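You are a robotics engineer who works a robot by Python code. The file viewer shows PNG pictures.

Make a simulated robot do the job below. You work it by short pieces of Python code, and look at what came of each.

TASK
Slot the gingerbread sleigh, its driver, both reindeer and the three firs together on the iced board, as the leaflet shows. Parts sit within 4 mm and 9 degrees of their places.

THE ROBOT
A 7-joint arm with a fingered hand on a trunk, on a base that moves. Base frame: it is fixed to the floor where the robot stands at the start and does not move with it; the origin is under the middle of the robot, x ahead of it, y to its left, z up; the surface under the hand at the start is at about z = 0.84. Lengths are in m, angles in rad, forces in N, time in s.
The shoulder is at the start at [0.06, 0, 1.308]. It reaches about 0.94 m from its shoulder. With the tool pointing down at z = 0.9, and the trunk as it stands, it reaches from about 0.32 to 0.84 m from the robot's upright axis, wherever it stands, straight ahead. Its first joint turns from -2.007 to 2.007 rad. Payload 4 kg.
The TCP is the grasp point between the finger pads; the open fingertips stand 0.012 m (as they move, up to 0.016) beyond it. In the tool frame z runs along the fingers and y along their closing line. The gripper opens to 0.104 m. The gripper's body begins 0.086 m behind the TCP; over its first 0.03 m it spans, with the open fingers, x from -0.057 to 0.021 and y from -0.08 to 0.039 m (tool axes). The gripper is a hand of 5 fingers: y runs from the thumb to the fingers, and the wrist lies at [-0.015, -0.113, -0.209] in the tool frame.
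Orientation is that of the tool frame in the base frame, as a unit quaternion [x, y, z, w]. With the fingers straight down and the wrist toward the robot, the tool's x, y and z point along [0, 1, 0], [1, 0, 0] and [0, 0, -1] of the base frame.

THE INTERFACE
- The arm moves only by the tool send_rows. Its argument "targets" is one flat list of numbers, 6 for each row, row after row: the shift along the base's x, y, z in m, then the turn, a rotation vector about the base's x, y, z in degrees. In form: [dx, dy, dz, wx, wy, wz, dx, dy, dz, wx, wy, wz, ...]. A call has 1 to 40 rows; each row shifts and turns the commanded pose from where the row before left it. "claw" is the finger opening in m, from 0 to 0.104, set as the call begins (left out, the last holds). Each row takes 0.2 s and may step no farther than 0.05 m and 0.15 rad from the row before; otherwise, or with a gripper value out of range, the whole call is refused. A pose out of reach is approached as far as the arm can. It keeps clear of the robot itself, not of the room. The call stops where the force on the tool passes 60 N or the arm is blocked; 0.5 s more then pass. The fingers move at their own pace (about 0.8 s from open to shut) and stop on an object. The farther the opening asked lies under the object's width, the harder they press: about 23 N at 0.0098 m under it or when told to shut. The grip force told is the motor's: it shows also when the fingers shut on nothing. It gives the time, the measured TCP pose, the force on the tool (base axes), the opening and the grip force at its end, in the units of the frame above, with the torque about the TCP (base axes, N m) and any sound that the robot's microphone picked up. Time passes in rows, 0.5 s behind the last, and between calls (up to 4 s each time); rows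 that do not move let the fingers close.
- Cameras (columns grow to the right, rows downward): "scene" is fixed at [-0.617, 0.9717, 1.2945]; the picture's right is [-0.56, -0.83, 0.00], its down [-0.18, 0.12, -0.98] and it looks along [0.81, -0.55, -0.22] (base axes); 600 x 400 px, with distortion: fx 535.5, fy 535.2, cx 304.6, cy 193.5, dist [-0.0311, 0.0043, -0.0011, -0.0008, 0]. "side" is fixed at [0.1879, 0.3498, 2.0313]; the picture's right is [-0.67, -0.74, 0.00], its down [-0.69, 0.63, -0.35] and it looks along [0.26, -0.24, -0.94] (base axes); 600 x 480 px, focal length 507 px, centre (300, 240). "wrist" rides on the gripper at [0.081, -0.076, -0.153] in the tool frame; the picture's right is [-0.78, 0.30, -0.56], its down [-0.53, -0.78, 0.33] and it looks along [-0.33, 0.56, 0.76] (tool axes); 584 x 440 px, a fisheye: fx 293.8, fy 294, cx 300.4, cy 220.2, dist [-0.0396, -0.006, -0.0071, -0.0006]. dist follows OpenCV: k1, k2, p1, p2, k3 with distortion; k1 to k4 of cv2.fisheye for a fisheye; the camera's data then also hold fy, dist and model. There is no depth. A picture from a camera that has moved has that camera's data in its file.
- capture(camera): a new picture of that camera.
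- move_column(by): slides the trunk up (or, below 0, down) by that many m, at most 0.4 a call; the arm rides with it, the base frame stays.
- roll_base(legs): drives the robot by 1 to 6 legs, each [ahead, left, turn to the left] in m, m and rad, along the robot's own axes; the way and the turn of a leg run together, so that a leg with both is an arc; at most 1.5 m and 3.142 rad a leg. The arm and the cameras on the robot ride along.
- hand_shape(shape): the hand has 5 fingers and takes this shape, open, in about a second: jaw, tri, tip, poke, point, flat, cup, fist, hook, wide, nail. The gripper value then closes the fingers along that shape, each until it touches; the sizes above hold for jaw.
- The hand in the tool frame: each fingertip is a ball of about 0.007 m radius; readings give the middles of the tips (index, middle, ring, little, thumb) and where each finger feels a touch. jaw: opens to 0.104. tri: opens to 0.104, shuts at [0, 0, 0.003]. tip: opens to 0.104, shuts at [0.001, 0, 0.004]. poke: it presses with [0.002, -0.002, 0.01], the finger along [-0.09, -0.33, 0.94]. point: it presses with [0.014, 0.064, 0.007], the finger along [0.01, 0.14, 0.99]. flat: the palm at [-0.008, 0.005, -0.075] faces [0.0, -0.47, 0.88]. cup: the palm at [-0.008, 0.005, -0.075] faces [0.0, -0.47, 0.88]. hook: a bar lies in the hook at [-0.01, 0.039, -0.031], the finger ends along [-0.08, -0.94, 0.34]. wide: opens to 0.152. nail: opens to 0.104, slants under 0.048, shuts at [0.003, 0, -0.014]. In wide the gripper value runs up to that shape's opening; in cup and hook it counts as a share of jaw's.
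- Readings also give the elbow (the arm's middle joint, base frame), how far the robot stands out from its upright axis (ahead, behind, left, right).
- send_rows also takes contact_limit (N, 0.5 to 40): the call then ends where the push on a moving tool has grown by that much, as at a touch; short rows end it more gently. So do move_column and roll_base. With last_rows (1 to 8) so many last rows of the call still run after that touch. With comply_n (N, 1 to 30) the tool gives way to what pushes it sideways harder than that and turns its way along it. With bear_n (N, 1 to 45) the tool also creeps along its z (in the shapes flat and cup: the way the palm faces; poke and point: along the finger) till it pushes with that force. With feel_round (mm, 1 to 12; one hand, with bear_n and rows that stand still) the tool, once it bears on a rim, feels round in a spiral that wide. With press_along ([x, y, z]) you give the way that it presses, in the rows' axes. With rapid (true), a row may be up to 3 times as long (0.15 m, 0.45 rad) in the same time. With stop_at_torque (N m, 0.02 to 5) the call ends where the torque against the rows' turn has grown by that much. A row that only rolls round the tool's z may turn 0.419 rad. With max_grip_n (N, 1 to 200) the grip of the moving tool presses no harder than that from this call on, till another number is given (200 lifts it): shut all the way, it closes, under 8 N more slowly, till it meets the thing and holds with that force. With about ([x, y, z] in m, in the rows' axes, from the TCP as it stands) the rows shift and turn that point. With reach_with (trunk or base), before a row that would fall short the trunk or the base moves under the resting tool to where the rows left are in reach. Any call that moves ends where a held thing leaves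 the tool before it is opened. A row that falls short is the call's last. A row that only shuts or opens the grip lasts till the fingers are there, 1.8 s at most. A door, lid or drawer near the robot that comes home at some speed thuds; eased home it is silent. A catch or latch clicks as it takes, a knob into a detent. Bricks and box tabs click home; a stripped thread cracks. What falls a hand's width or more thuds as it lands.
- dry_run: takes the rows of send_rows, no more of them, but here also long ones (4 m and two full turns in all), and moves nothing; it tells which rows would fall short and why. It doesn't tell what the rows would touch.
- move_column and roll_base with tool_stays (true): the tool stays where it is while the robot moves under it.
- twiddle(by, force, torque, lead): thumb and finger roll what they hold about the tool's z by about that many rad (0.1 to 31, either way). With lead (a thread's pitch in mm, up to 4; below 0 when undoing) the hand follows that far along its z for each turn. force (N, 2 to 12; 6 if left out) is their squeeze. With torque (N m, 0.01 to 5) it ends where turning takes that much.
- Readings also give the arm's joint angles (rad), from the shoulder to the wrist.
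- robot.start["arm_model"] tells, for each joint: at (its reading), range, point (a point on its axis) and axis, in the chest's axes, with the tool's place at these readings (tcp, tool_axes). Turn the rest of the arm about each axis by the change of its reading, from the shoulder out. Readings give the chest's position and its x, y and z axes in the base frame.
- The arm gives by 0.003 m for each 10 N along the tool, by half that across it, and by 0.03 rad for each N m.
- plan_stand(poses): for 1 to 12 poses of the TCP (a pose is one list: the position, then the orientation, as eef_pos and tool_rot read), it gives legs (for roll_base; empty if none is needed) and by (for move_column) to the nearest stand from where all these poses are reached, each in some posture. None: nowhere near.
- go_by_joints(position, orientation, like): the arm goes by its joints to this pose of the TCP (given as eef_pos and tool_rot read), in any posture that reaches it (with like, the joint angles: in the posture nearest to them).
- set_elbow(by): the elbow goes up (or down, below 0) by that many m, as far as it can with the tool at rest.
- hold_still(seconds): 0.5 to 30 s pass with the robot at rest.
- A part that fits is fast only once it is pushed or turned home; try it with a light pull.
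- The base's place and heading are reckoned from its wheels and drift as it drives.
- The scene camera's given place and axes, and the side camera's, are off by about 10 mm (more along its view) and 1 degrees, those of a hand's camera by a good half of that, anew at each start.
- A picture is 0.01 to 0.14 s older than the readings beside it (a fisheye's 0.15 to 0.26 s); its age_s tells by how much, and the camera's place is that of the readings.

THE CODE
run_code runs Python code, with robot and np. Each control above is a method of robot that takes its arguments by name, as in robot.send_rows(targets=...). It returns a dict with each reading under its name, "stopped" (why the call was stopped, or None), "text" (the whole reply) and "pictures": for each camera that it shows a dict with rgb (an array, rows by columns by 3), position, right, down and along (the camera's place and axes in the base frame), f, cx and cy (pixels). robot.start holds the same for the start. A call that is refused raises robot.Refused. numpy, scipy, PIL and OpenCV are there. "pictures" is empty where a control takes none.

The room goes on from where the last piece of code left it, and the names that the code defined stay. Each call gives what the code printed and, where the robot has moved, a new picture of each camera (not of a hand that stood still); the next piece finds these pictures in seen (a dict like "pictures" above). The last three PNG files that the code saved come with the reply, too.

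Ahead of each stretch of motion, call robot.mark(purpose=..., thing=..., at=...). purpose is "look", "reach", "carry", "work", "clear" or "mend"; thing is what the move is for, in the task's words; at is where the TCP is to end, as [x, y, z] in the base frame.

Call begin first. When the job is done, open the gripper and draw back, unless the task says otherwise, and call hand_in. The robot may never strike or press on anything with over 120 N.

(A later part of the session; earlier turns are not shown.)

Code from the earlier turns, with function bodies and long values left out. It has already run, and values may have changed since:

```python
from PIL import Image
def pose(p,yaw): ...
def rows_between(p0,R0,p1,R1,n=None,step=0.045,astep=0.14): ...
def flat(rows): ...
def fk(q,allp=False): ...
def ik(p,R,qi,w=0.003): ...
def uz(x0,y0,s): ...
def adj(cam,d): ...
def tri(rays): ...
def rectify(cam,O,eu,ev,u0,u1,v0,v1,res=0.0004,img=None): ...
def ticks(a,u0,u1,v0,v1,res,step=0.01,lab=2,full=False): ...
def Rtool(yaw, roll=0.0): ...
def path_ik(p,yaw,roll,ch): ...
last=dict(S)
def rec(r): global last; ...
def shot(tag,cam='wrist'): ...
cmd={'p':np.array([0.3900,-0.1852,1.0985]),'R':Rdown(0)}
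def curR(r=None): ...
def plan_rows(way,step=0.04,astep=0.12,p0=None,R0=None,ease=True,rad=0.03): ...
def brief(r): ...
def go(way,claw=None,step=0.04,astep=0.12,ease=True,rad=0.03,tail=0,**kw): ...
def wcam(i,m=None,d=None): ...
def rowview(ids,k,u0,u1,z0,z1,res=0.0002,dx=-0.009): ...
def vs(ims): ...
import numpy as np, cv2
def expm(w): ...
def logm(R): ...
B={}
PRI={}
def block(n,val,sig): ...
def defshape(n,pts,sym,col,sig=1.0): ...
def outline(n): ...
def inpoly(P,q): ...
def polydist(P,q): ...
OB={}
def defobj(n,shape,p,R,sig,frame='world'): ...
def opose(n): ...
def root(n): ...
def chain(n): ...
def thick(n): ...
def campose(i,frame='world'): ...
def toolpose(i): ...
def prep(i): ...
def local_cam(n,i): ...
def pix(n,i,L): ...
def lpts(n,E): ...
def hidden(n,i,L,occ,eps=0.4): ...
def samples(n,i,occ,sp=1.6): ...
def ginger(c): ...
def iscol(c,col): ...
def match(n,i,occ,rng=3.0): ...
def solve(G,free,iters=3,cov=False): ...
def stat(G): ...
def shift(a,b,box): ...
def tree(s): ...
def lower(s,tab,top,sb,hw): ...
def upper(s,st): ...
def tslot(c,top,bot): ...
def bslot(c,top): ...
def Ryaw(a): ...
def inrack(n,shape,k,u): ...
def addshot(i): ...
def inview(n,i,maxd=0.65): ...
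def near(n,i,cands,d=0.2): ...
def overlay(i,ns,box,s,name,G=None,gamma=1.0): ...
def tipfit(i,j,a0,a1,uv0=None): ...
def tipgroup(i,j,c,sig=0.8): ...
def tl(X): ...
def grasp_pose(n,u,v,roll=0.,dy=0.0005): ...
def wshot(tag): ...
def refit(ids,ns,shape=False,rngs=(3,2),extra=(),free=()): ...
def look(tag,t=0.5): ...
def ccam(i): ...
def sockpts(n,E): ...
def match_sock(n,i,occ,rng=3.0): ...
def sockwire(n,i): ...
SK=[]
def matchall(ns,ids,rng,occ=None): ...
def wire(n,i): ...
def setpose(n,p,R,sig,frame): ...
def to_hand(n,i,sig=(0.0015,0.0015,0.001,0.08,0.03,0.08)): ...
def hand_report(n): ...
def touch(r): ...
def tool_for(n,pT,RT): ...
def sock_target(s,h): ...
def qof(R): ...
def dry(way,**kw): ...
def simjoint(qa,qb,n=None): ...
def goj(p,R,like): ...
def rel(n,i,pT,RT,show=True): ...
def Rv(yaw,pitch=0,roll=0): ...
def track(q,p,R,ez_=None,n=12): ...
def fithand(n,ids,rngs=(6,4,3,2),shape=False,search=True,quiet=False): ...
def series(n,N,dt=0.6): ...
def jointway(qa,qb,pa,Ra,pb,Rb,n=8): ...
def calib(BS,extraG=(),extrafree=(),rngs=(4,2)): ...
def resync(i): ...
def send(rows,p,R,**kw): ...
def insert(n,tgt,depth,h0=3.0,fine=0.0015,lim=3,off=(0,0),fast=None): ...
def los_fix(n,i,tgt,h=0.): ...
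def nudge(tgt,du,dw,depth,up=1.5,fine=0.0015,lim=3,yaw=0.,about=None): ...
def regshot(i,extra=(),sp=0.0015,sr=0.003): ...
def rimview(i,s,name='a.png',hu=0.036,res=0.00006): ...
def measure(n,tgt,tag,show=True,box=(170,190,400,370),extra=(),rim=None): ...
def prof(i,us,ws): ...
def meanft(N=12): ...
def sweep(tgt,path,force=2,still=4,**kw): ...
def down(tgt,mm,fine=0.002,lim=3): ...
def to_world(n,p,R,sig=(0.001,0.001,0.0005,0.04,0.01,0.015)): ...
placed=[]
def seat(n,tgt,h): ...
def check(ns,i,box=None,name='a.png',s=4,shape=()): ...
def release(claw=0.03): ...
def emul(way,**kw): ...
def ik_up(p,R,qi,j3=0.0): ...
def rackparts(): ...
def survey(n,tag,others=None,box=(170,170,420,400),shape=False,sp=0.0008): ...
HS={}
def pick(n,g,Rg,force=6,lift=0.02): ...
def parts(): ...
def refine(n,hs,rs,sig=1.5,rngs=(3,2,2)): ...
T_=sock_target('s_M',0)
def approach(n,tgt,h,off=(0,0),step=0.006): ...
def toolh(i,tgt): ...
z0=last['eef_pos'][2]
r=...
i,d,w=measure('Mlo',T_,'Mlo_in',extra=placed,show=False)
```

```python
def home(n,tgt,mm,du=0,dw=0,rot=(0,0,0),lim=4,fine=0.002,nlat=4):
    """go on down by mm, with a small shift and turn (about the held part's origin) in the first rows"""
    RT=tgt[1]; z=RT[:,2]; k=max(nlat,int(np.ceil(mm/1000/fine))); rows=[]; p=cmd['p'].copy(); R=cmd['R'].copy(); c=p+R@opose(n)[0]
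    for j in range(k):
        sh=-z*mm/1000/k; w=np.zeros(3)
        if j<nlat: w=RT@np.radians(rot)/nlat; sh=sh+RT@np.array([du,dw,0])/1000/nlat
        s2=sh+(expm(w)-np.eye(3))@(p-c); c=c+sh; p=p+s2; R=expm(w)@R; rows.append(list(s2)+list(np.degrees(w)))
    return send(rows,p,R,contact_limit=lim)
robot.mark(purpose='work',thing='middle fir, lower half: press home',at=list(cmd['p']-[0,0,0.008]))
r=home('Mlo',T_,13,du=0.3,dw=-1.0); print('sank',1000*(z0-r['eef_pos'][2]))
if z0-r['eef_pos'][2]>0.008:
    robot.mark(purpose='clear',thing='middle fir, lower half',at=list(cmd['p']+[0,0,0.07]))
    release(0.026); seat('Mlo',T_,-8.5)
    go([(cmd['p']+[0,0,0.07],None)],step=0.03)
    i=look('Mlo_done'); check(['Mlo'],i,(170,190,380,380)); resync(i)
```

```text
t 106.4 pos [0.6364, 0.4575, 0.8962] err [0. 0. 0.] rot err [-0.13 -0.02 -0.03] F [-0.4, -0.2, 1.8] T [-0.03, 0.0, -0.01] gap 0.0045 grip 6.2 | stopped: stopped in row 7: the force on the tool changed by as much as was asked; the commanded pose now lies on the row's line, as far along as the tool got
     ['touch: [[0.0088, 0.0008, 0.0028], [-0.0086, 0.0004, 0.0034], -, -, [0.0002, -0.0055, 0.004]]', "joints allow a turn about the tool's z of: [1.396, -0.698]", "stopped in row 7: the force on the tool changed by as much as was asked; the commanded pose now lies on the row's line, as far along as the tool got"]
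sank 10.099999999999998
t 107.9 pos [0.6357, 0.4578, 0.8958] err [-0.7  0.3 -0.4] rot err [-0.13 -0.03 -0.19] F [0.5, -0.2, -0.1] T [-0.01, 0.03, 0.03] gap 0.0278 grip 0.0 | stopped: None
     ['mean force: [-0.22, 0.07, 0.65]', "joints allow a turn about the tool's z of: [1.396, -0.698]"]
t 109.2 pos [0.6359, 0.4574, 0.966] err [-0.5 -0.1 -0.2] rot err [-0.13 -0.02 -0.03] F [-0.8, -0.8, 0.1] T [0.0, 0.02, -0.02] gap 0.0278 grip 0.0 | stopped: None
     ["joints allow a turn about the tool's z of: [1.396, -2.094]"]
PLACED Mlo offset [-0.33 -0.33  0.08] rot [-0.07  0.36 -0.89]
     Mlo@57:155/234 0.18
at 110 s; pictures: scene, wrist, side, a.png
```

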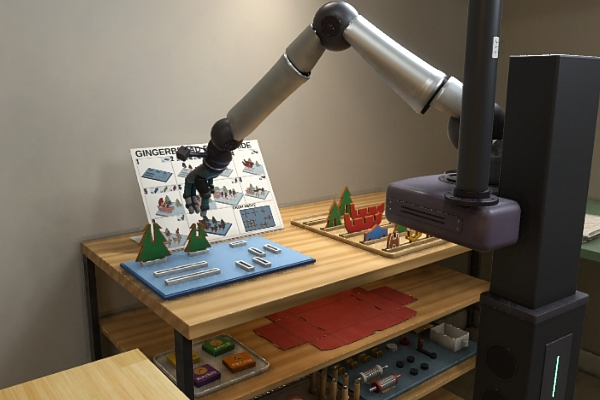

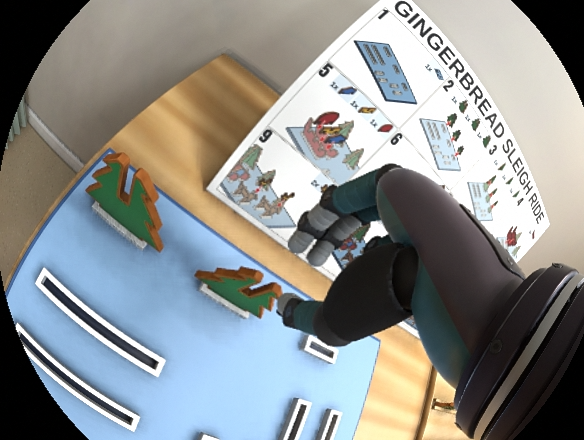

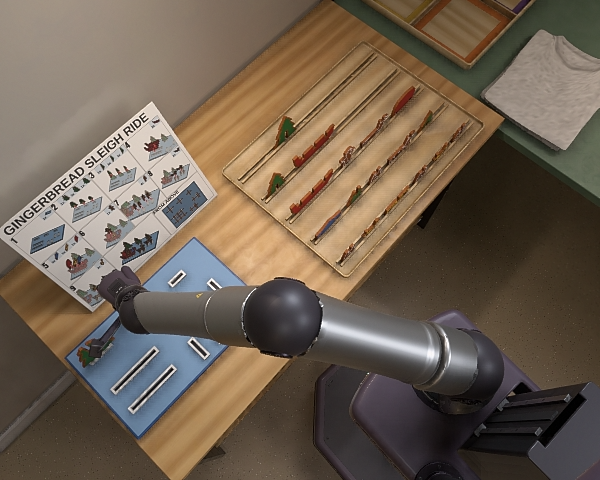

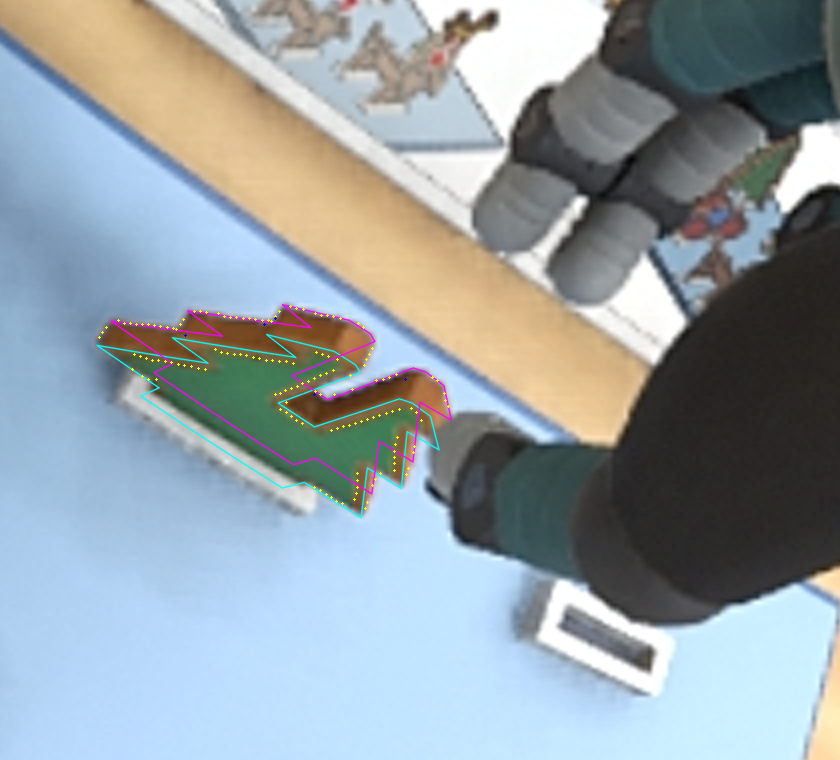

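```python
g,Rg=grasp_pose('Slo',1.5,29); print(g)
way=[([0.60,0.30,0.975],Rg),(g+[0.005,0.04,0.09],Rg),(g+[0,0,0.05],Rg)]
emul(way+[(g,Rg)],rad=0.05)
if dry(way+[(g,Rg)],rad=0.05):
    robot.mark(purpose='reach',thing='small fir, lower half',at=list(g))
    r=go(way,rad=0.05); print(r['joint angles'],r['elbow'])
    i=survey('Slo','Slo_above',shape=True); g,Rg=grasp_pose('Slo',1.5,29); print(g,cmd['p'],B['sh:Slo'].reshape(-1,2).round(1).tolist()); iS=i
```

```text
[ 0.5098336  -0.12727805  0.87761745]
emul end [ 0.15  1.08 -0.63  1.85 -1.13 -0.88  0.85] lo [-0.7  0.7 -0.7  1.3 -1.3 -0.9  0.8] hi [ 0.2  1.1 -0.1  2.1 -0.9  0.4  1.4]
dry: every row is in reach
t 114.5 pos [0.5099, -0.1272, 0.9257] err [ 0.1  0.1 -1.9] rot err [0.23 0.25 0.03] F [-0.2, -0.3, -0.1] T [0.0, 0.01, 0.02] gap 0.0278 grip 0.1 | stopped: None
     ["joints allow a turn about the tool's z of: [4.014, -5.411]"]
[0.084, 0.967, -0.716, 1.901, -1.243, -0.89, 0.962] [0.3661, 0.0664, 1.4073]
Lup@58:170/234 0.13 Mup@58:205/234 0.16 sideB@58:91/172 0.30 sideA@58:198/300 0.38 blue@58:167/182 0.43 Slo@58:119/166 0.15 Sup@58:6/18 0.81 [-0.6  0.1 -0.7  1.2  1.5 -0.7]
Slo [ 0.5093 -0.1258  0.8446] [ 0.24 -0.01  0.04]
[ 0.50988023 -0.12722125  0.87761628] [ 0.50836243 -0.12661331  0.92554478] [[15.1, 0.0], [16.0, 11.1], [29.9, 10.8], [16.8, 36.7], [23.1, 36.5], [10.3, 59.3], [15.9, 59.3], [10.4, 65.2], [6.0, 65.7], [4.5, 64.3], [4.6, 37.5]]
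at 115 s; pictures: scene, wrist, side, a.png
```

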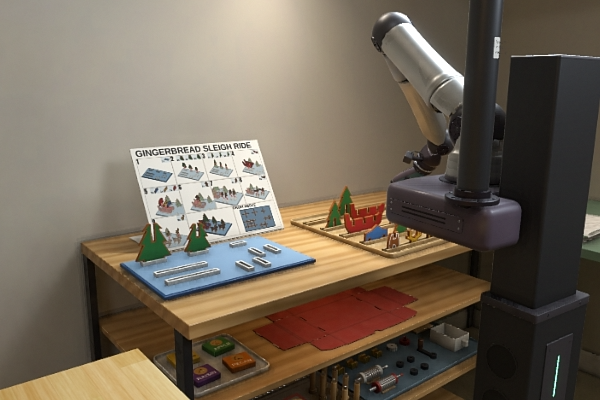

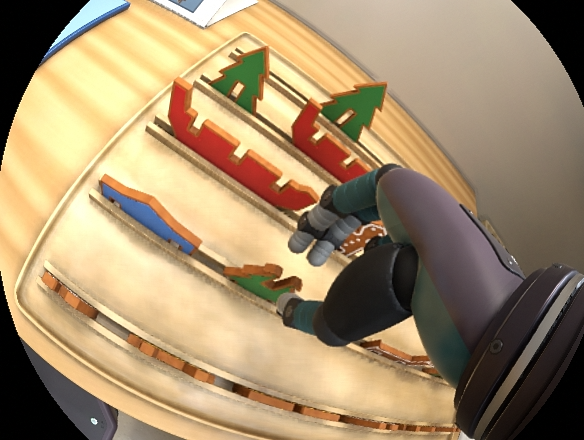

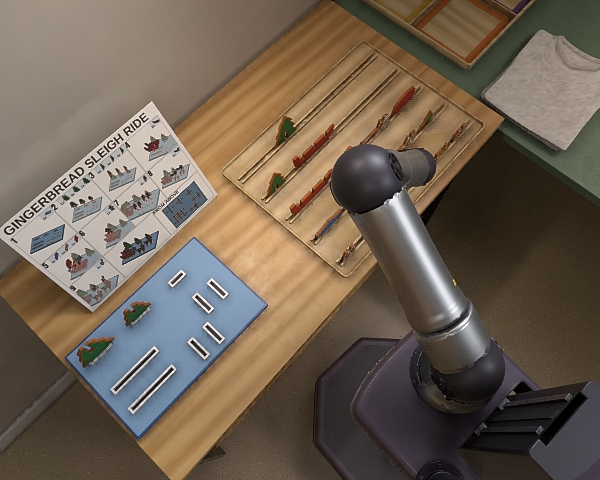

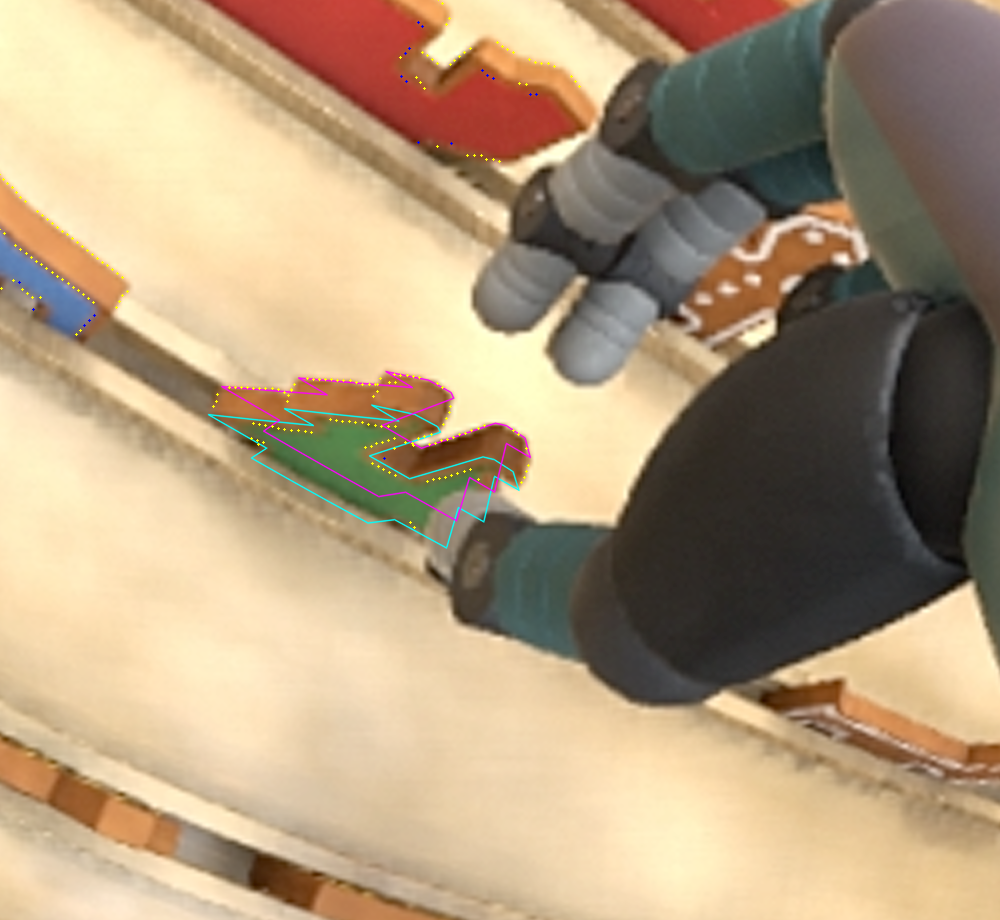

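```python
def rolled(tgt,deg,du=0.):
    """target turned about w so that one corner leads; du: where along u the height is reckoned"""
    R=tgt[1]@expm([0,np.radians(deg),0]); return R
i=pick('Slo',g,Rg)
if i is not None and touch(last):
    robot.mark(purpose='carry',thing='small fir, lower half',at=[0.643,0.342,0.887])
    p0=cmd['p'].copy()
    go([(p0+[0,0,0.015],None),(p0+[0,0,0.045],None),(p0+[0.005,0.05,0.095],None)],step=0.025)
    i=look('Slo_up'); G=fithand('Slo',[i]); refine('Slo',[i],[0,3,4,iS]); iU=i
    T_=sock_target('s_S',0); a,A=tool_for('Slo',T_[0]+[0,0,0.014],rolled(T_,-2.5))
    way=[([0.56,0.13,0.975],A),(a+[-0.015,-0.04,0.05],A),(a+[0,0,0.02],A),(a,A)]
    emul(way+[(a-[0,0,0.025],A)],rad=0.05); dry(way+[(a-[0,0,0.025],A)],rad=0.05)
```

```text
t 116.3 pos [0.5103, -0.1289, 0.8799] err [ 0.4 -1.7  2.3] rot err [-0.07 -0.25 -0.05] F [-0.5, -0.1, 0.1] T [0.01, 0.02, -0.01] gap 0.0278 grip 0.1 | stopped: None
     ["joints allow a turn about the tool's z of: [4.014, -5.411]"]
t 118.2 pos [0.5104, -0.1284, 0.8788] err [ 0.5 -1.2  1.2] rot err [-0.07 -0.25 -0.05] F [0.2, -0.1, 0.5] T [0.04, -0.01, 0.02] gap 0.0015 grip 6.0 | stopped: None
     ['mean force: [0.21, 0.06, 0.2]', 'touch: [[0.0085, 0.003, 0.0039], [-0.0083, 0.0028, 0.0039], -, -, [0.001, -0.0042, 0.0032]]', "joints allow a turn about the tool's z of: [4.014, -5.411]"]
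Slo in tool p [ 2.59 -0.22 34.17] rot about u,w,v (deg) [ 0.11  0.08 -0.11]
t 120.4 pos [0.5144, -0.078, 0.9722] err [-0.4  0.3 -1.6] rot err [-0.1  -0.06 -0.12] F [0.1, -0.4, 0.5] T [0.01, -0.03, -0.01] gap 0.0017 grip 6.0 | stopped: None
     ['touch: [[0.0096, 0.0033, 0.0045], [-0.0086, 0.0026, 0.0041], -, -, [-0.0004, -0.004, 0.0035]]', "joints allow a turn about the tool's z of: [4.014, -5.411]"]
Slo in tool p [ 2.93 -0.8  34.66] rot about u,w,v (deg) [-2.71  1.66  0.44]
    Slo@60:179/238 0.17
Slo_60@60:179/243 0.12 Slo_r@0:60/88 0.14 Slo_r@3:52/83 0.14 Slo_r@4:47/93 0.21 Slo_r@58:117/166 0.14
[[16.8, -0.0], [16.1, 11.8], [29.8, 11.8], [16.3, 36.3], [23.2, 36.4], [10.2, 59.5], [15.9, 59.2], [10.4, 65.5], [6.0, 65.7], [4.4, 63.9], [4.6, 37.6]]
Slo in tool p [ 3.09 -0.79 34.79] rot about u,w,v (deg) [-2.8   1.88  0.68]
emul end [-0.84  1.13 -0.49  1.5  -0.61  0.02  1.24] lo [-0.8  0.7 -0.7  1.5 -1.3 -0.8  1. ] hi [-0.1  1.1 -0.4  2.1 -0.6  0.1  1.2]
dry: every row is in reach
at 121 s; pictures: scene, wrist, side
```

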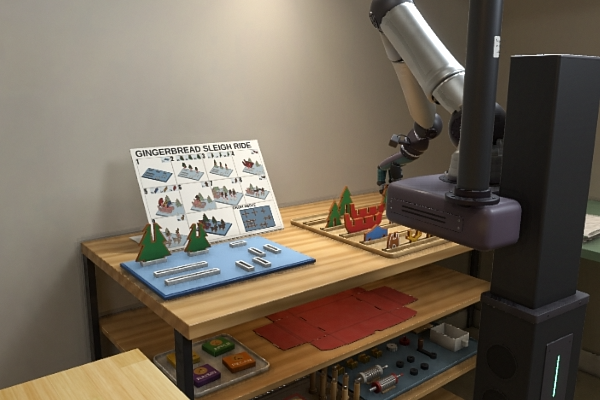

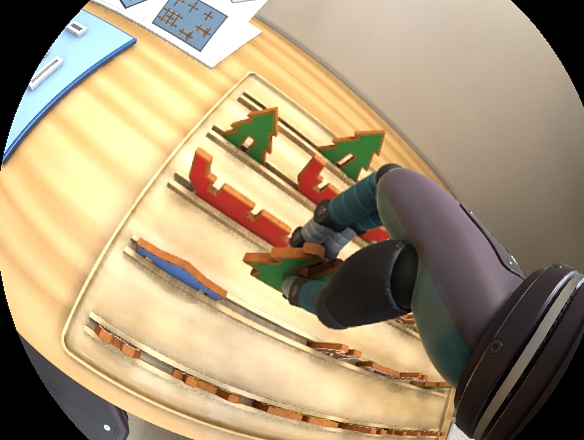

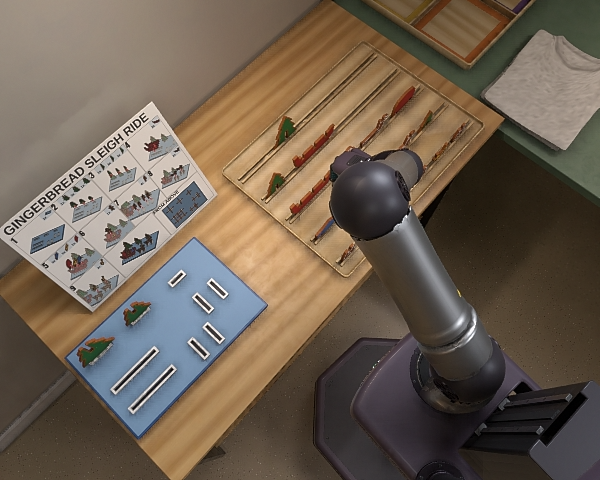

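```python
def corner_err(n,i,tgt,uc,vc=0.):
    a,A=toolpose(i); p,R=opose(n); X=a+A@(p+R@np.array([uc,0,vc])/1000)
    return (X-tgt[0])@tgt[1]*1000-np.array([uc,0,0])
def settle(n,tgt,roll,h,uc,tag,tol=(0.45,0.25),maxit=3,extra=None,off=(0,0),vc=0.,meas=None):
    RT=rolled(tgt,roll); extra=placed if extra is None else extra; meas=meas or measure
    a,A=tool_for(n,tgt[0]+tgt[1]@np.array([off[0],off[1],h])/1000,RT); go([(a,A)],step=0.004,astep=0.025)
    for k in range(maxit):
        i,d,w=meas(n,tgt,tag,extra=extra,show=False); e=corner_err(n,i,tgt,uc,vc)-[off[0],off[1],0]; e[0]=d[0]-off[0]; print('   corner',e.round(2))
        if abs(e[0])<tol[0] and abs(e[1])<tol[1] and abs(w[2])<1.5 or k==maxit-1: break
        z=tgt[1][:,2]; yaw=-w[2] if abs(w[2])>1.0 else 0.
        c=tgt[0]+tgt[1][:,0]*uc/1000; dR=expm(z*np.radians(yaw))
        sh=-0.8*tgt[1]@np.array([e[0],e[1],0])/1000+(dR-np.eye(3))@(cmd['p']-c)-z*np.clip(d[2]-h+0.3,-1,1.5)/1000
        send([list(sh/2)+list(z*yaw/2)]*2,cmd['p']+sh,dR@cmd['R'])
    return i,d,w,e
def plunge(n,tgt,d,e,roll,depth,hin=-1.5,lim=3,gain=0.7):
    """straight down to hin, then on to depth while levelling"""
    RT=tgt[1]; z=RT[:,2]; p=cmd['p'].copy(); R=cmd['R'].copy(); c=p+R@opose(n)[0]; rows=[]
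    L=d[2]-hin; k=int(np.ceil(L/1.2)); lat=-gain*RT@np.array([e[0],e[1],0])/1000
    for j in range(k):
        sh=-z*L/1000/k+(lat if j==0 else 0); rows.append(list(sh)+[0,0,0]); p=p+sh; c=c+sh
    L=depth+hin; k=int(np.ceil(L/1.8)); m=min(k,4)
    for j in range(k):
        sh=-z*L/1000/k; w=-RT[:,1]*np.radians(roll)/m if j<m else np.zeros(3)
        s2=sh+(expm(w)-np.eye(3))@(p-c); c=c+sh; p=p+s2; R=expm(w)@R; rows.append(list(s2)+list(np.degrees(w)))
    z0=last['eef_pos'][2]; r=send(rows,p,R,contact_limit=lim); hh=d[2]-1000*(z0-r['eef_pos'][2]); print('   now at about h',round(hh,1)); return r,hh
r=go(way,rad=0.05); print(r['joint angles'])
i,d,w=measure('Slo',T_,'Slo_hover',extra=placed,show=False)
i,d,w,e=settle('Slo',T_,-2.5,4.5,-17,'Slo_near')
r,hh=plunge('Slo',T_,d,e,-2.5,12)
i,d,w=measure('Slo',T_,'Slo_in',extra=placed); brief(last); rimview(i,'s_S','b.png',hu=0.03,res=0.00005);
```

```text
t 124.5 pos [0.6427, 0.3436, 0.9121] err [0.5 0.3 0.8] rot err [-0.13 -0.05 -0.06] F [0.4, 0.0, -0.7] T [0.0, 0.0, 0.01] gap 0.002 grip 6.4 | stopped: None
     ['touch: [[0.009, 0.0025, 0.0037], [-0.0093, 0.0024, 0.0041], -, -, [-0.0002, -0.0035, 0.0029]]', "joints allow a turn about the tool's z of: [1.92, -0.524]"]
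[-0.822, 1.063, -0.463, 1.508, -0.567, 0.068, 1.154]
Slo in tool p [ 3.09 -1.04 33.73] rot about u,w,v (deg) [-2.78  1.34 -0.52]
    Slo@61:174/246 0.20
    board fit 1097 0.15 [ 0.3  1.1  0.  -0.5 -1.1 -0.8] tool [-0.75  0.56 49.22]
REL Slo offset u,w,v mm [-1.25  1.24 15.35] rot deg [ 0.12 -3.02 -1.27]
t 126.1 pos [0.6426, 0.3413, 0.9013] err [ 0.  -1.6  0.6] rot err [-0.44  0.26 -0.14] F [-0.3, 0.4, 0.0] T [-0.03, 0.0, 0.01] gap 0.002 grip 6.2 | stopped: None
     ['touch: [[0.009, 0.0034, 0.004], [-0.0095, 0.0031, 0.0038], -, -, [-0.0009, -0.0036, 0.003]]', "joints allow a turn about the tool's z of: [2.094, -0.524]"]
Slo in tool p [ 3.23 -1.13 33.46] rot about u,w,v (deg) [-2.76  1.37 -0.48]
    Slo@62:175/246 0.19
    board fit 1120 0.2 [ 0.2 -0.4  0.4  0.7 -0.8 -1. ] tool [ 2.11 -1.18 38.88]
REL Slo offset u,w,v mm [ 1.28 -0.89  5.26] rot deg [-0.3  -2.71 -0.12]
   corner [ 1.28 -0.86  4.45]
t 127.4 pos [0.642, 0.3434, 0.8993] err [-0.7  0.7 -0.9] rot err [-0.17 -0.04  0.04] F [0.3, 0.2, -0.3] T [0.02, -0.01, -0.01] gap 0.0025 grip 6.0 | stopped: None
     ['touch: [[0.009, 0.0031, 0.0035], [-0.0082, 0.0035, 0.0028], -, -, [-0.0001, -0.0047, 0.0031]]', "joints allow a turn about the tool's z of: [1.92, -0.524]"]
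Slo in tool p [ 1.68 -0.49 33.96] rot about u,w,v (deg) [-1.62 -0.38 -1.  ]
    Slo@63:167/235 0.13
    board fit 1121 0.16 [ 0.5 -0.3  0.7  2.9 -0.9 -1.2] tool [ 0.79 -0.44 37.77]
REL Slo offset u,w,v mm [1.54 0.5  3.79] rot deg [ 0.85 -4.47 -0.65]
   corner [1.54 0.71 2.46]
t 128.6 pos [0.6421, 0.3439, 0.8994] err [ 0.  -0.3 -1.1] rot err [-0.14 -0.04  0.04] F [-0.7, 0.4, -0.4] T [0.01, 0.0, -0.01] gap 0.0025 grip 5.8 | stopped: None
     ['touch: [[0.0093, 0.0028, 0.0041], [-0.0085, 0.0032, 0.0026], -, -, [-0.0003, -0.0037, 0.0028]]', "joints allow a turn about the tool's z of: [1.92, -0.524]"]
Slo in tool p [ 2.22 -0.55 33.69] rot about u,w,v (deg) [-1.25  0.64  0.38]
    Slo@64:157/236 0.17
    board fit 1114 0.17 [ 0.6  0.3  0.5  1.4 -1.3 -2.1] tool [ 0.14 -0.75 37.81]
REL Slo offset u,w,v mm [0.34 0.14 4.05] rot deg [ 1.18 -3.48  0.76]
   corner [ 0.34 -0.07  3.02]
t 132.0 pos [0.6421, 0.3422, 0.8883] err [0. 0. 0.] rot err [ 0.36 -0.19  0.03] F [0.2, -1.1, 2.4] T [0.03, -0.02, -0.01] gap 0.0032 grip 6.7 | stopped: stopped in row 11: the force on the tool changed by as much as was asked; the commanded pose now lies on the row's line, as far along as the tool got
     ['touch: [[0.0094, 0.0029, 0.0042], [-0.0094, 0.0029, 0.0033], -, -, [-0.0016, -0.0043, 0.0034]]', "joints allow a turn about the tool's z of: [2.094, -0.524]", "stopped in row 11: the force on the tool changed by as much as was asked; the commanded pose now lies on the row's line, as far along as the tool got"]
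   now at about h -6.9
Slo in tool p [ 1.19  0.46 31.05] rot about u,w,v (deg) [ 0.61 -0.79  1.82]
    Slo@65:154/231 0.17
    board fit 1086 0.28 [ 0.3  0.2 -0.3  1.5 -0.1  0.8] tool [ 0.74 -0.92 25.13]
REL Slo offset u,w,v mm [ 0.23  0.93 -5.89] rot deg [ 3.17 -2.07  2.12]
t 132.5 pos [0.642, 0.3424, 0.8883] err [-0.2 -0.6  0.8] rot err [-0.01 -0.1   0.07] F [0.2, 0.0, 2.5] T [0.01, -0.01, -0.02] gap 0.0032 grip 5.6 | stopped: None
     ['mean force: [0.38, -1.96, 1.99]', 'touch: [[0.009, 0.0029, 0.0046], [-0.0086, 0.0031, 0.0033], -, -, [-0.0009, -0.0039, 0.0031]]']
at 132 s; pictures: scene, wrist, side, a.png, b.png
```

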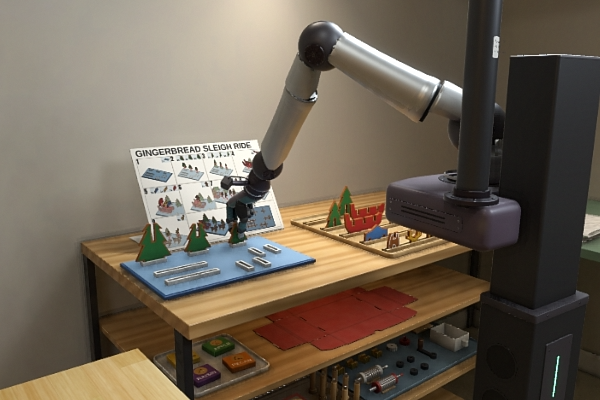

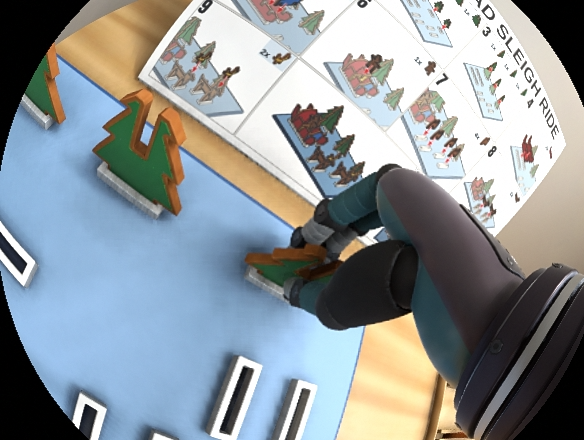

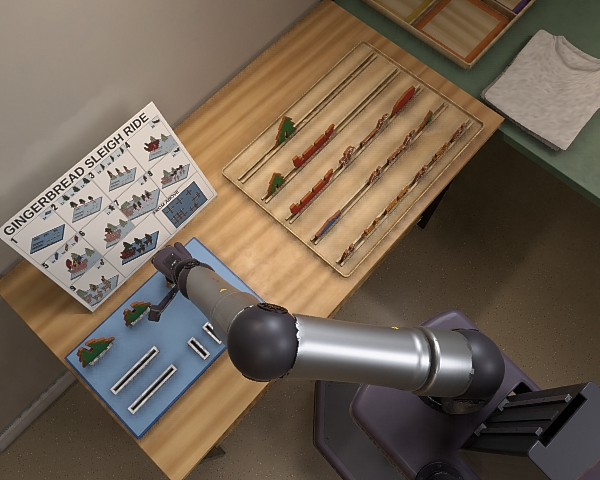

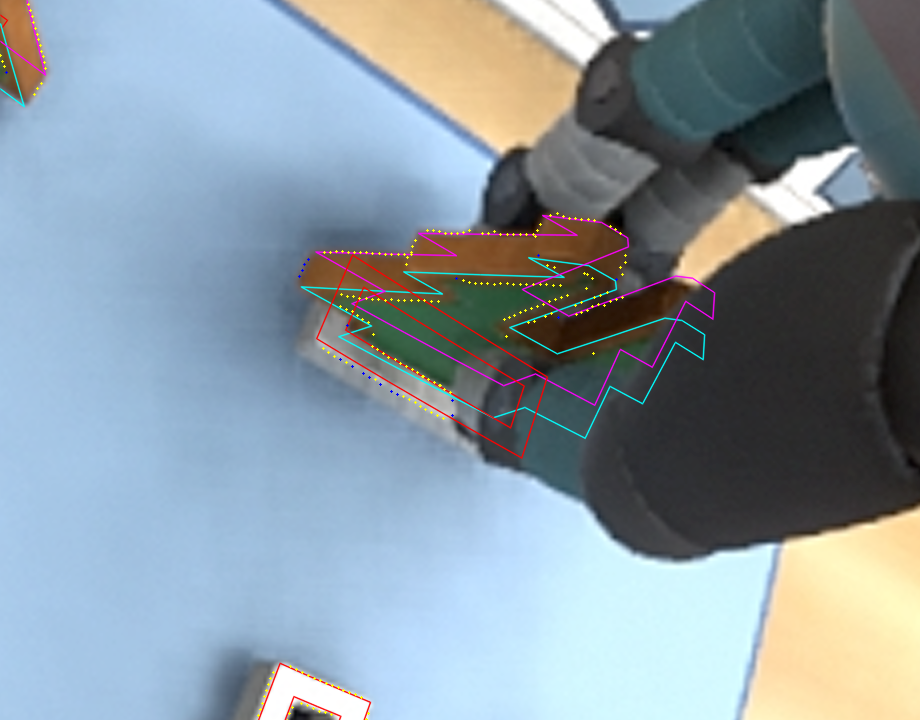

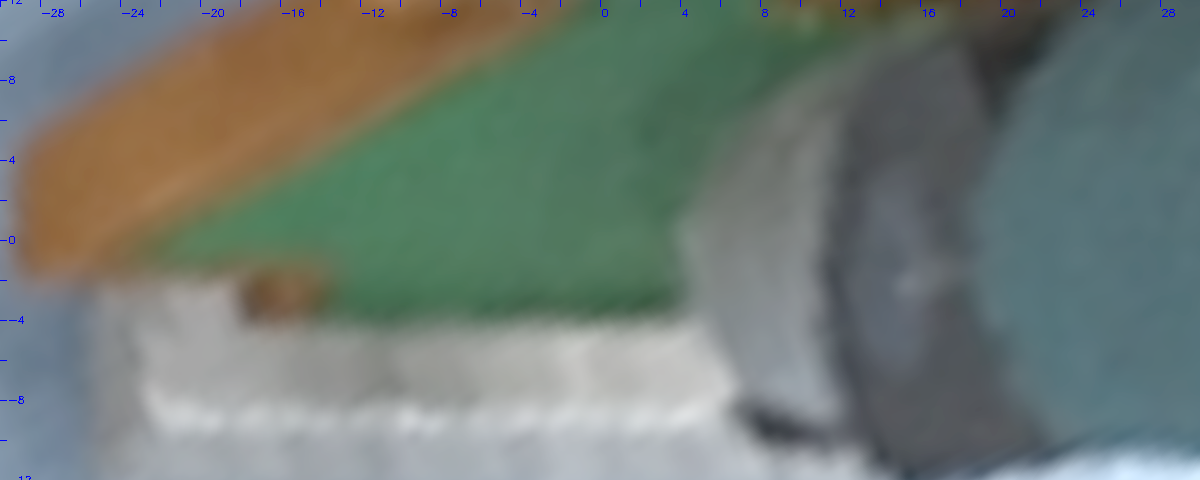

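```python
def finish(n,tgt,h,rise,claw=0.026,force=4,path=(),box=(170,190,380,380),name=None):
    robot.mark(purpose='work',thing=(name or n)+': press home',at=list(cmd['p']))
    z0=last['eef_pos'][2]; r=sweep(tgt,list(path),force=force,still=3); print('   sank',round(1000*(z0-r['eef_pos'][2]),1))
    robot.mark(purpose='clear',thing=name or n,at=list(cmd['p']+[0,0,rise]))
    release(claw); seat(n,tgt,h)
    go([(cmd['p']+[0,0,rise],None)],step=0.03)
    i=look(n+'_done'); check([n],i,box); resync(i); return i
i=finish('Slo',T_,-8.5,0.06,path=[(0.5,0,0,2)],name='small fir, lower half')
print(stat(regshot(i,placed)),(B['shot%d'%i]*1000).round(1))
```

```text
t 133.7 pos [0.6421, 0.3421, 0.8879] err [0. 0. 0.] rot err [-0.09 -0.02  0.06] F [0.8, -2.1, 2.5] T [0.0, -0.03, -0.01] gap 0.0032 grip 6.4 | stopped: None
     ['mean force: [0.91, -2.72, 3.26]', 'touch: [[0.0088, 0.003, 0.003], [-0.0085, 0.004, 0.0046], -, -, [0.0002, -0.0038, 0.0026]]', "joints allow a turn about the tool's z of: [2.094, -0.524]"]
   sank 0.4
t 136.1 pos [0.6425, 0.3423, 0.8879] err [0.4 0.2 0. ] rot err [-0.01 -0.1   0.07] F [0.1, -1.1, -1.1] T [-0.02, 0.0, 0.02] gap 0.0265 grip 0.2 | stopped: None
     ['mean force: [0.17, -0.55, 0.59]', "joints allow a turn about the tool's z of: [2.094, -0.524]"]
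t 137.2 pos [0.6416, 0.3427, 0.9433] err [-0.5  0.6 -4.6] rot err [-0.09 -0.02  0.06] F [-0.1, 0.0, 0.8] T [-0.02, 0.02, 0.0] gap 0.0265 grip 0.1 | stopped: None
     ["joints allow a turn about the tool's z of: [2.094, -2.618]"]
PLACED Slo offset [-0.23 -0.01 -0.04] rot [ 0.16  0.28 -0.06]
     Slo@66:107/172 0.15
s_L@66:52/53 0.07 s_M@66:66/72 0.20 s_S@66:58/58 0.19 s_far@66:134/134 0.15 s_d1a@66:104/104 0.12 s_d1b@66:60/60 0.09 s_d2a@66:176/176 0.15 s_d2b@66:158/158 0.20 Llo@66:134/182 0.18 Mlo@66:201/281 0.16 Slo@66:107/171 0.14 [ 0.2  0.4  0.3  2.5 -2.   0.5]
at 138 s; pictures: scene, wrist, side, a.png
```

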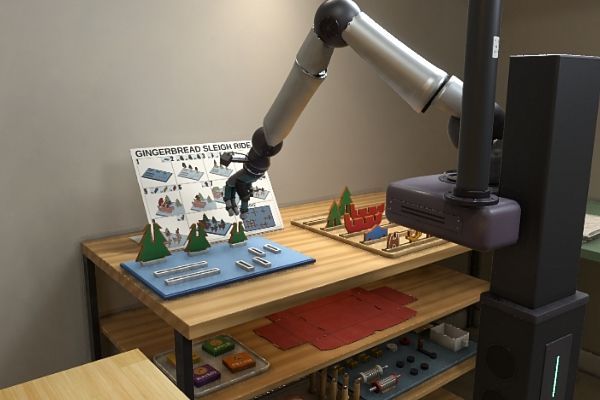

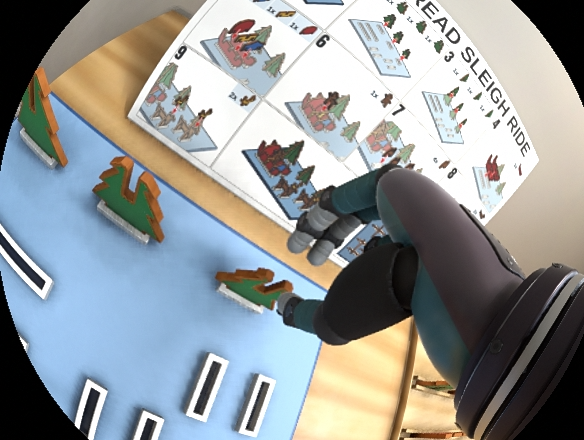

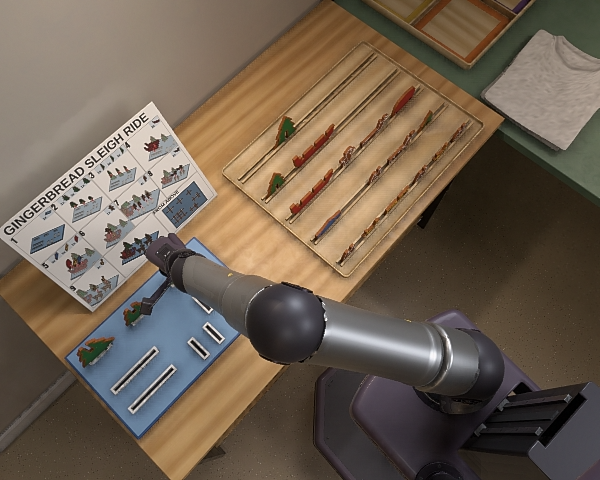

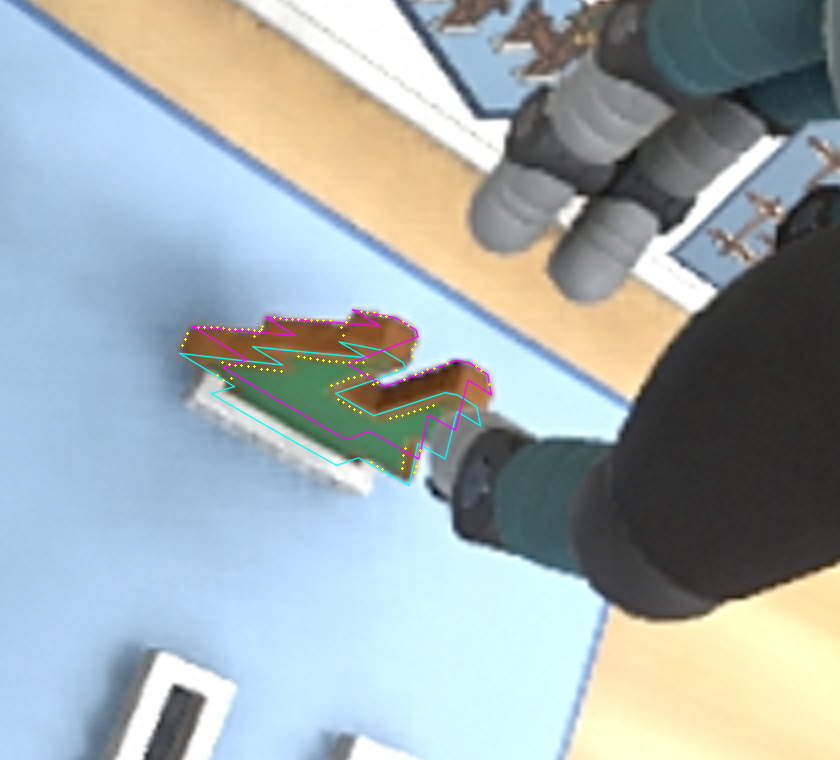

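```python
def fithand(n,ids,rngs=(6,4,3,2),shape=False,search=True,quiet=False,occ=()):
    p,R=opose(n); sig=PRI['po:'+n][1]; best=None; c=np.array([0,-0.0005,0.004]); oc=[n]+list(occ)
    starts=[np.zeros(3)]+([np.radians(w) for w in([0,0,7],[0,0,-7],[4,0,0],[-4,0,0],[0,4,0],[0,-4,0],[0,0,14],[0,0,-14],[8,0,0],[-8,0,0])] if search else [])
    for w in starts:
        Q=R@expm(w)@R.T; setpose(n,c+Q@(p-c),Q@R,sig,'tool')
        for rng in rngs:
            G=matchall([n],ids,rng,occ=oc)
            if G: solve(G,['po:'+n],3)
        sc=sum((np.abs(q['res']()*q['sig'])<0.5).sum() for q in G) if G else 0; tot=sum(q['tot'] for q in G) if G else 1
        if best is None or sc>best[0]: best=(sc,opose(n))
        if sc>0.58*tot: break
    setpose(n,*best[1],sig,'tool')
    for rng in(2,2):
        G=matchall([n],ids,rng,occ=oc); s=solve(G,['po:'+n]+(['sh:'+OB[n]['shape']] if shape else []),3,cov=True)
    if not quiet: hand_report(n); print('   ',stat(G))
    return G
def hand_report(n):
    p,R=opose(n); R0=HS[n][1] if n in HS else np.diag([-1,1,-1.]); c=(np.array([0,-0.0005,0.004])-p)@R*1000
    print(n,'in tool',(p*1000).round(1),'turned',np.degrees(logm(R0.T@R)).round(1),'pinch at',c.round(1))
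def measure(n,tgt,tag,show=True,box=(150,170,400,390),extra=(),rim=None):
    i=look(tag); fithand(n,[i],quiet=True); GB=regshot(i,extra); G=fithand(n,[i],rngs=(2,),search=False,occ=list(extra)+SK); resync(i)
    print('    board fit',sum(len(q['sig']) for q in GB),np.mean([np.median(np.abs(q['res']()*q['sig'])) for q in GB]).round(2),((B['shot%d'%i]-PRI['shot%d'%i][0])*1000).round(1),'tool',((cmd['p']-tgt[0])@tgt[1]*1000).round(2))
    d,w=rel(n,i,*tgt)
    if show: overlay(i,[n]+[q['n'] for q in GB],box,4,'a.png',G+GB,gamma=0.8)
    return i,d,w
g,Rg=grasp_pose('Lup',0,96.5,roll=15); print(g)
robot.mark(purpose='reach',thing='big fir, upper half',at=list(g))
r=rec(robot.hand_shape(shape='tip')); brief(r); print(r['fingertips'])
way=[(cmd['p']+[0.005,-0.04,0.045],None),([0.72,0.03,1.0],Rg),(g+[0,0.005,0.055],Rg),(g+[0,0,0.035],Rg)]
emul(way+[(g,Rg)],rad=0.05)
if dry(way+[(g,Rg)],rad=0.05):
    r=go(way,claw=0.026,rad=0.05); print(r['joint angles'],r['fingertips'])
    GOOD=['Lup','Mup','sideB','sideA','blue']
    i=survey('Lup','Lup_above',shape=True); g,Rg=grasp_pose('Lup',0,96.5,roll=15); print(g,cmd['p'],B['sh:Lup'].reshape(-1,2).round(1).tolist()); iS=i
```

```text
[ 0.76556194 -0.11461649  0.94486634]
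t 138.6 pos [0.6417, 0.3428, 0.9435] err [-0.8 -0.1 -1.5] rot err [-0.07  0.01  0.01] F [-0.2, -0.5, -0.6] T [0.0, 0.01, 0.0] gap 0.0997 grip 0.0 | stopped: None
[[0.0004, 0.0581, 0.0021], [-0.0085, -0.0035, -0.043], [-0.0254, -0.0072, -0.0556], [-0.0365, -0.0082, -0.0613], [-0.0001, -0.0579, 0.0018]]
emul end [ 0.51  1.16  0.39  1.09 -0.75  0.3  -0.01] lo [-0.7  0.8 -0.4  1.1 -0.8  0.1 -0. ] hi [ 0.5  1.2  0.4  1.6 -0.6  0.4  1.1]
dry: every row is in reach
t 142.8 pos [0.7649, -0.1145, 0.9782] err [-0.7  0.1 -1.7] rot err [0.1  0.04 0.24] F [0.6, 0.2, 0.3] T [-0.01, -0.02, -0.02] gap 0.0225 grip 0.1 | stopped: None
     ["joints allow a turn about the tool's z of: [1.92, -1.047]"]
[0.522, 1.089, 0.421, 1.115, -0.73, 0.347, -0.026] [[0.0015, 0.0199, 0.0042], [-0.0089, -0.0038, -0.0479], [-0.0242, -0.0068, -0.0551], [-0.0365, -0.0082, -0.0613], [0.001, -0.0196, 0.0032]]
Lup@67:205/272 0.11 Mup@67:88/156 0.29 sideB@67:114/114 0.19 sideA@67:71/76 0.30 [ 0.5  0.3  0.4  1.  -0.4 -0.1]
Lup [ 0.7657 -0.1156  0.8445] [0.33 0.03 0.04]
[ 0.76563127 -0.11465428  0.94486445] [ 0.76486324 -0.11437727  0.97959616] [[5.2, 43.9], [4.7, 1.3], [6.0, 0.0], [45.8, 0.0], [24.7, 38.0], [35.3, 39.0], [15.7, 72.5], [24.4, 73.0], [-0.0, 108.2]]
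at 143 s; pictures: scene, wrist, side, a.png
```

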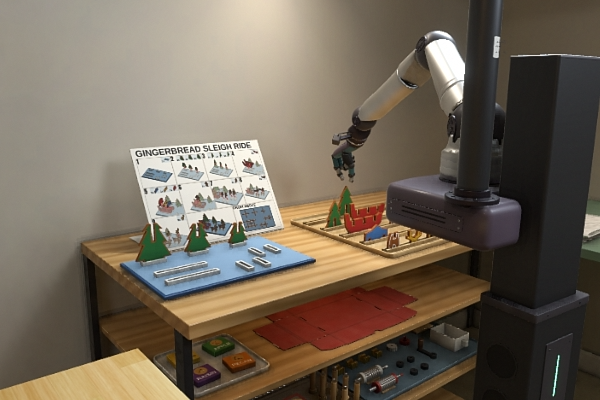

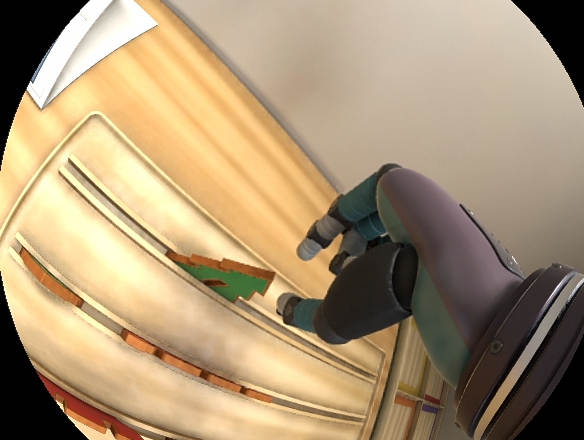

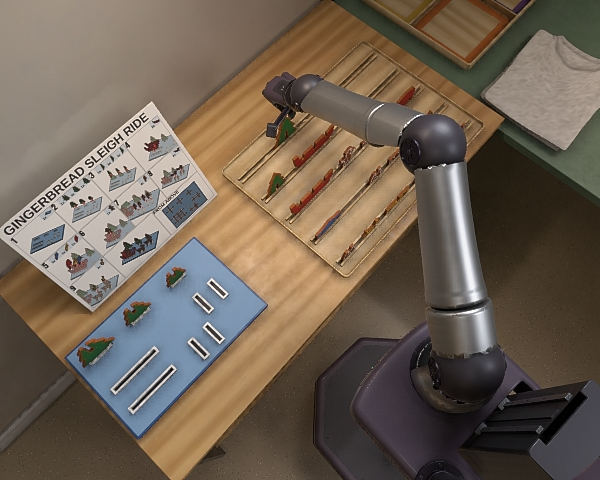

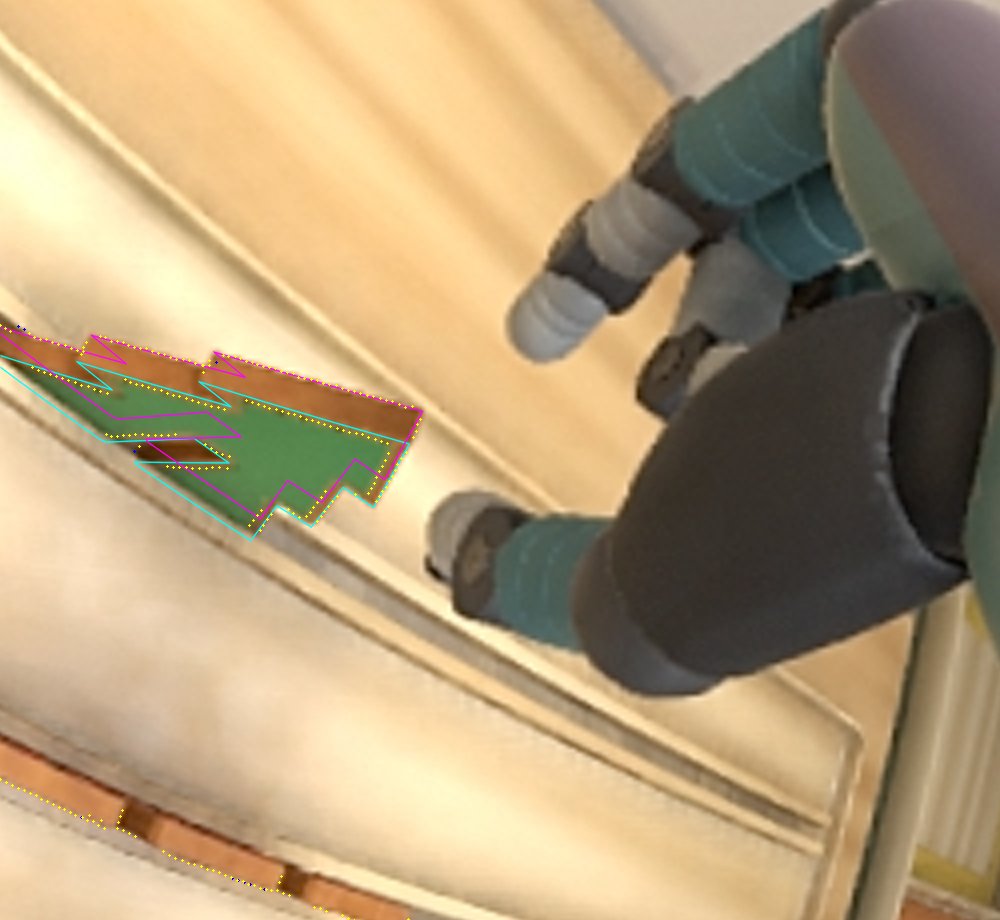

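```python
g,Rg=grasp_pose('Lup',0.8,95.3,roll=15)
i=pick('Lup',g,Rg); print(last['fingertips'])
if i is not None and touch(last):
    robot.mark(purpose='carry',thing='big fir, upper half',at=[0.621,0.583,0.965])
    p0=cmd['p'].copy()
    go([(p0+[0,0,0.015],None),(p0+[0,0,0.05],None),(p0+[-0.005,0.03,0.11],None)],step=0.025)
    i=look('Lup_up'); G=fithand('Lup',[i]); print(touch(last)); refine('Lup',[i],[0,3,4,49,58,iS]); G=fithand('Lup',[i]); overlay(i,['Lup'],(165,215,345,345),5,'a.png',G,gamma=0.7)
```

```text
t 144.5 pos [0.7652, -0.1151, 0.9434] err [-0.5  0.3 -0.3] rot err [ 0.03  0.05 -0.34] F [0.0, 0.4, 1.0] T [0.04, 0.0, 0.0] gap 0.0225 grip 0.1 | stopped: None
     ["joints allow a turn about the tool's z of: [1.745, -1.047]"]
t 146.2 pos [0.7651, -0.1153, 0.9431] err [-0.6  0.1 -0.6] rot err [ 0.03  0.05 -0.34] F [0.3, 0.6, 0.1] T [0.0, -0.02, -0.03] gap 0.0 grip 6.1 | stopped: None
     ['mean force: [0.09, 0.22, -0.07]', 'touch: [[0.0026, 0.003, 0.0048], -, -, -, [-0.0004, -0.0045, 0.0031]]', "joints allow a turn about the tool's z of: [1.745, -1.047]"]
Lup in tool [24.5  0.5 95.9] turned [ 0.4 15.1  0.2] pinch at [-0.3 -0.4 95.1]
[[0.0021, 0.0069, 0.0054], [-0.0082, -0.003, -0.0577], [-0.0246, -0.0061, -0.0643], [-0.0361, -0.0069, -0.0704], [-0.0007, -0.0097, 0.0024]]
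t 148.6 pos [0.7595, -0.0877, 1.0546] err [-0.7 -3.3  1.1] rot err [ 0.04 -0.   -0.08] F [-0.2, 0.1, -0.2] T [0.01, 0.01, 0.02] gap 0.0 grip 5.9 | stopped: None
     ['touch: [[0.0004, 0.0027, 0.0041], -, -, -, [-0.0007, -0.0031, 0.0039]]', "joints allow a turn about the tool's z of: [1.92, -1.047]"]
Lup in tool [24.6 -9.4 95.4] turned [-5.8  0.2  4.1] pinch at [ 0.1 -0.1 95. ]
    Lup@69:286/394 0.19
['touch: [[0.0019, 0.0022, 0.0044], -, -, -, [0.0014, -0.0049, 0.0033]]']
Lup_69@69:289/402 0.16 Lup_r@0:90/149 0.12 Lup_r@3:99/151 0.12 Lup_r@4:137/178 0.16 Lup_r@49:266/307 0.07 Lup_r@58:169/241 0.10 Lup_r@67:208/275 0.11
[[4.8, 44.9], [4.7, 0.9], [6.0, -0.0], [46.0, 0.0], [24.2, 38.9], [35.2, 39.0], [15.4, 72.8], [24.5, 72.7], [0.0, 108.1]]
Lup in tool [24.7 -9.5 95.1] turned [-5.8  0.2  4.1] pinch at [ 0.2 -0.  94.8]
Lup in tool [24.7 -9.6 95.1] turned [-5.8  0.2  4.1] pinch at [ 0.2 -0.  94.8]
    Lup@69:289/402 0.17
at 149 s; pictures: scene, wrist, side, a.png
```

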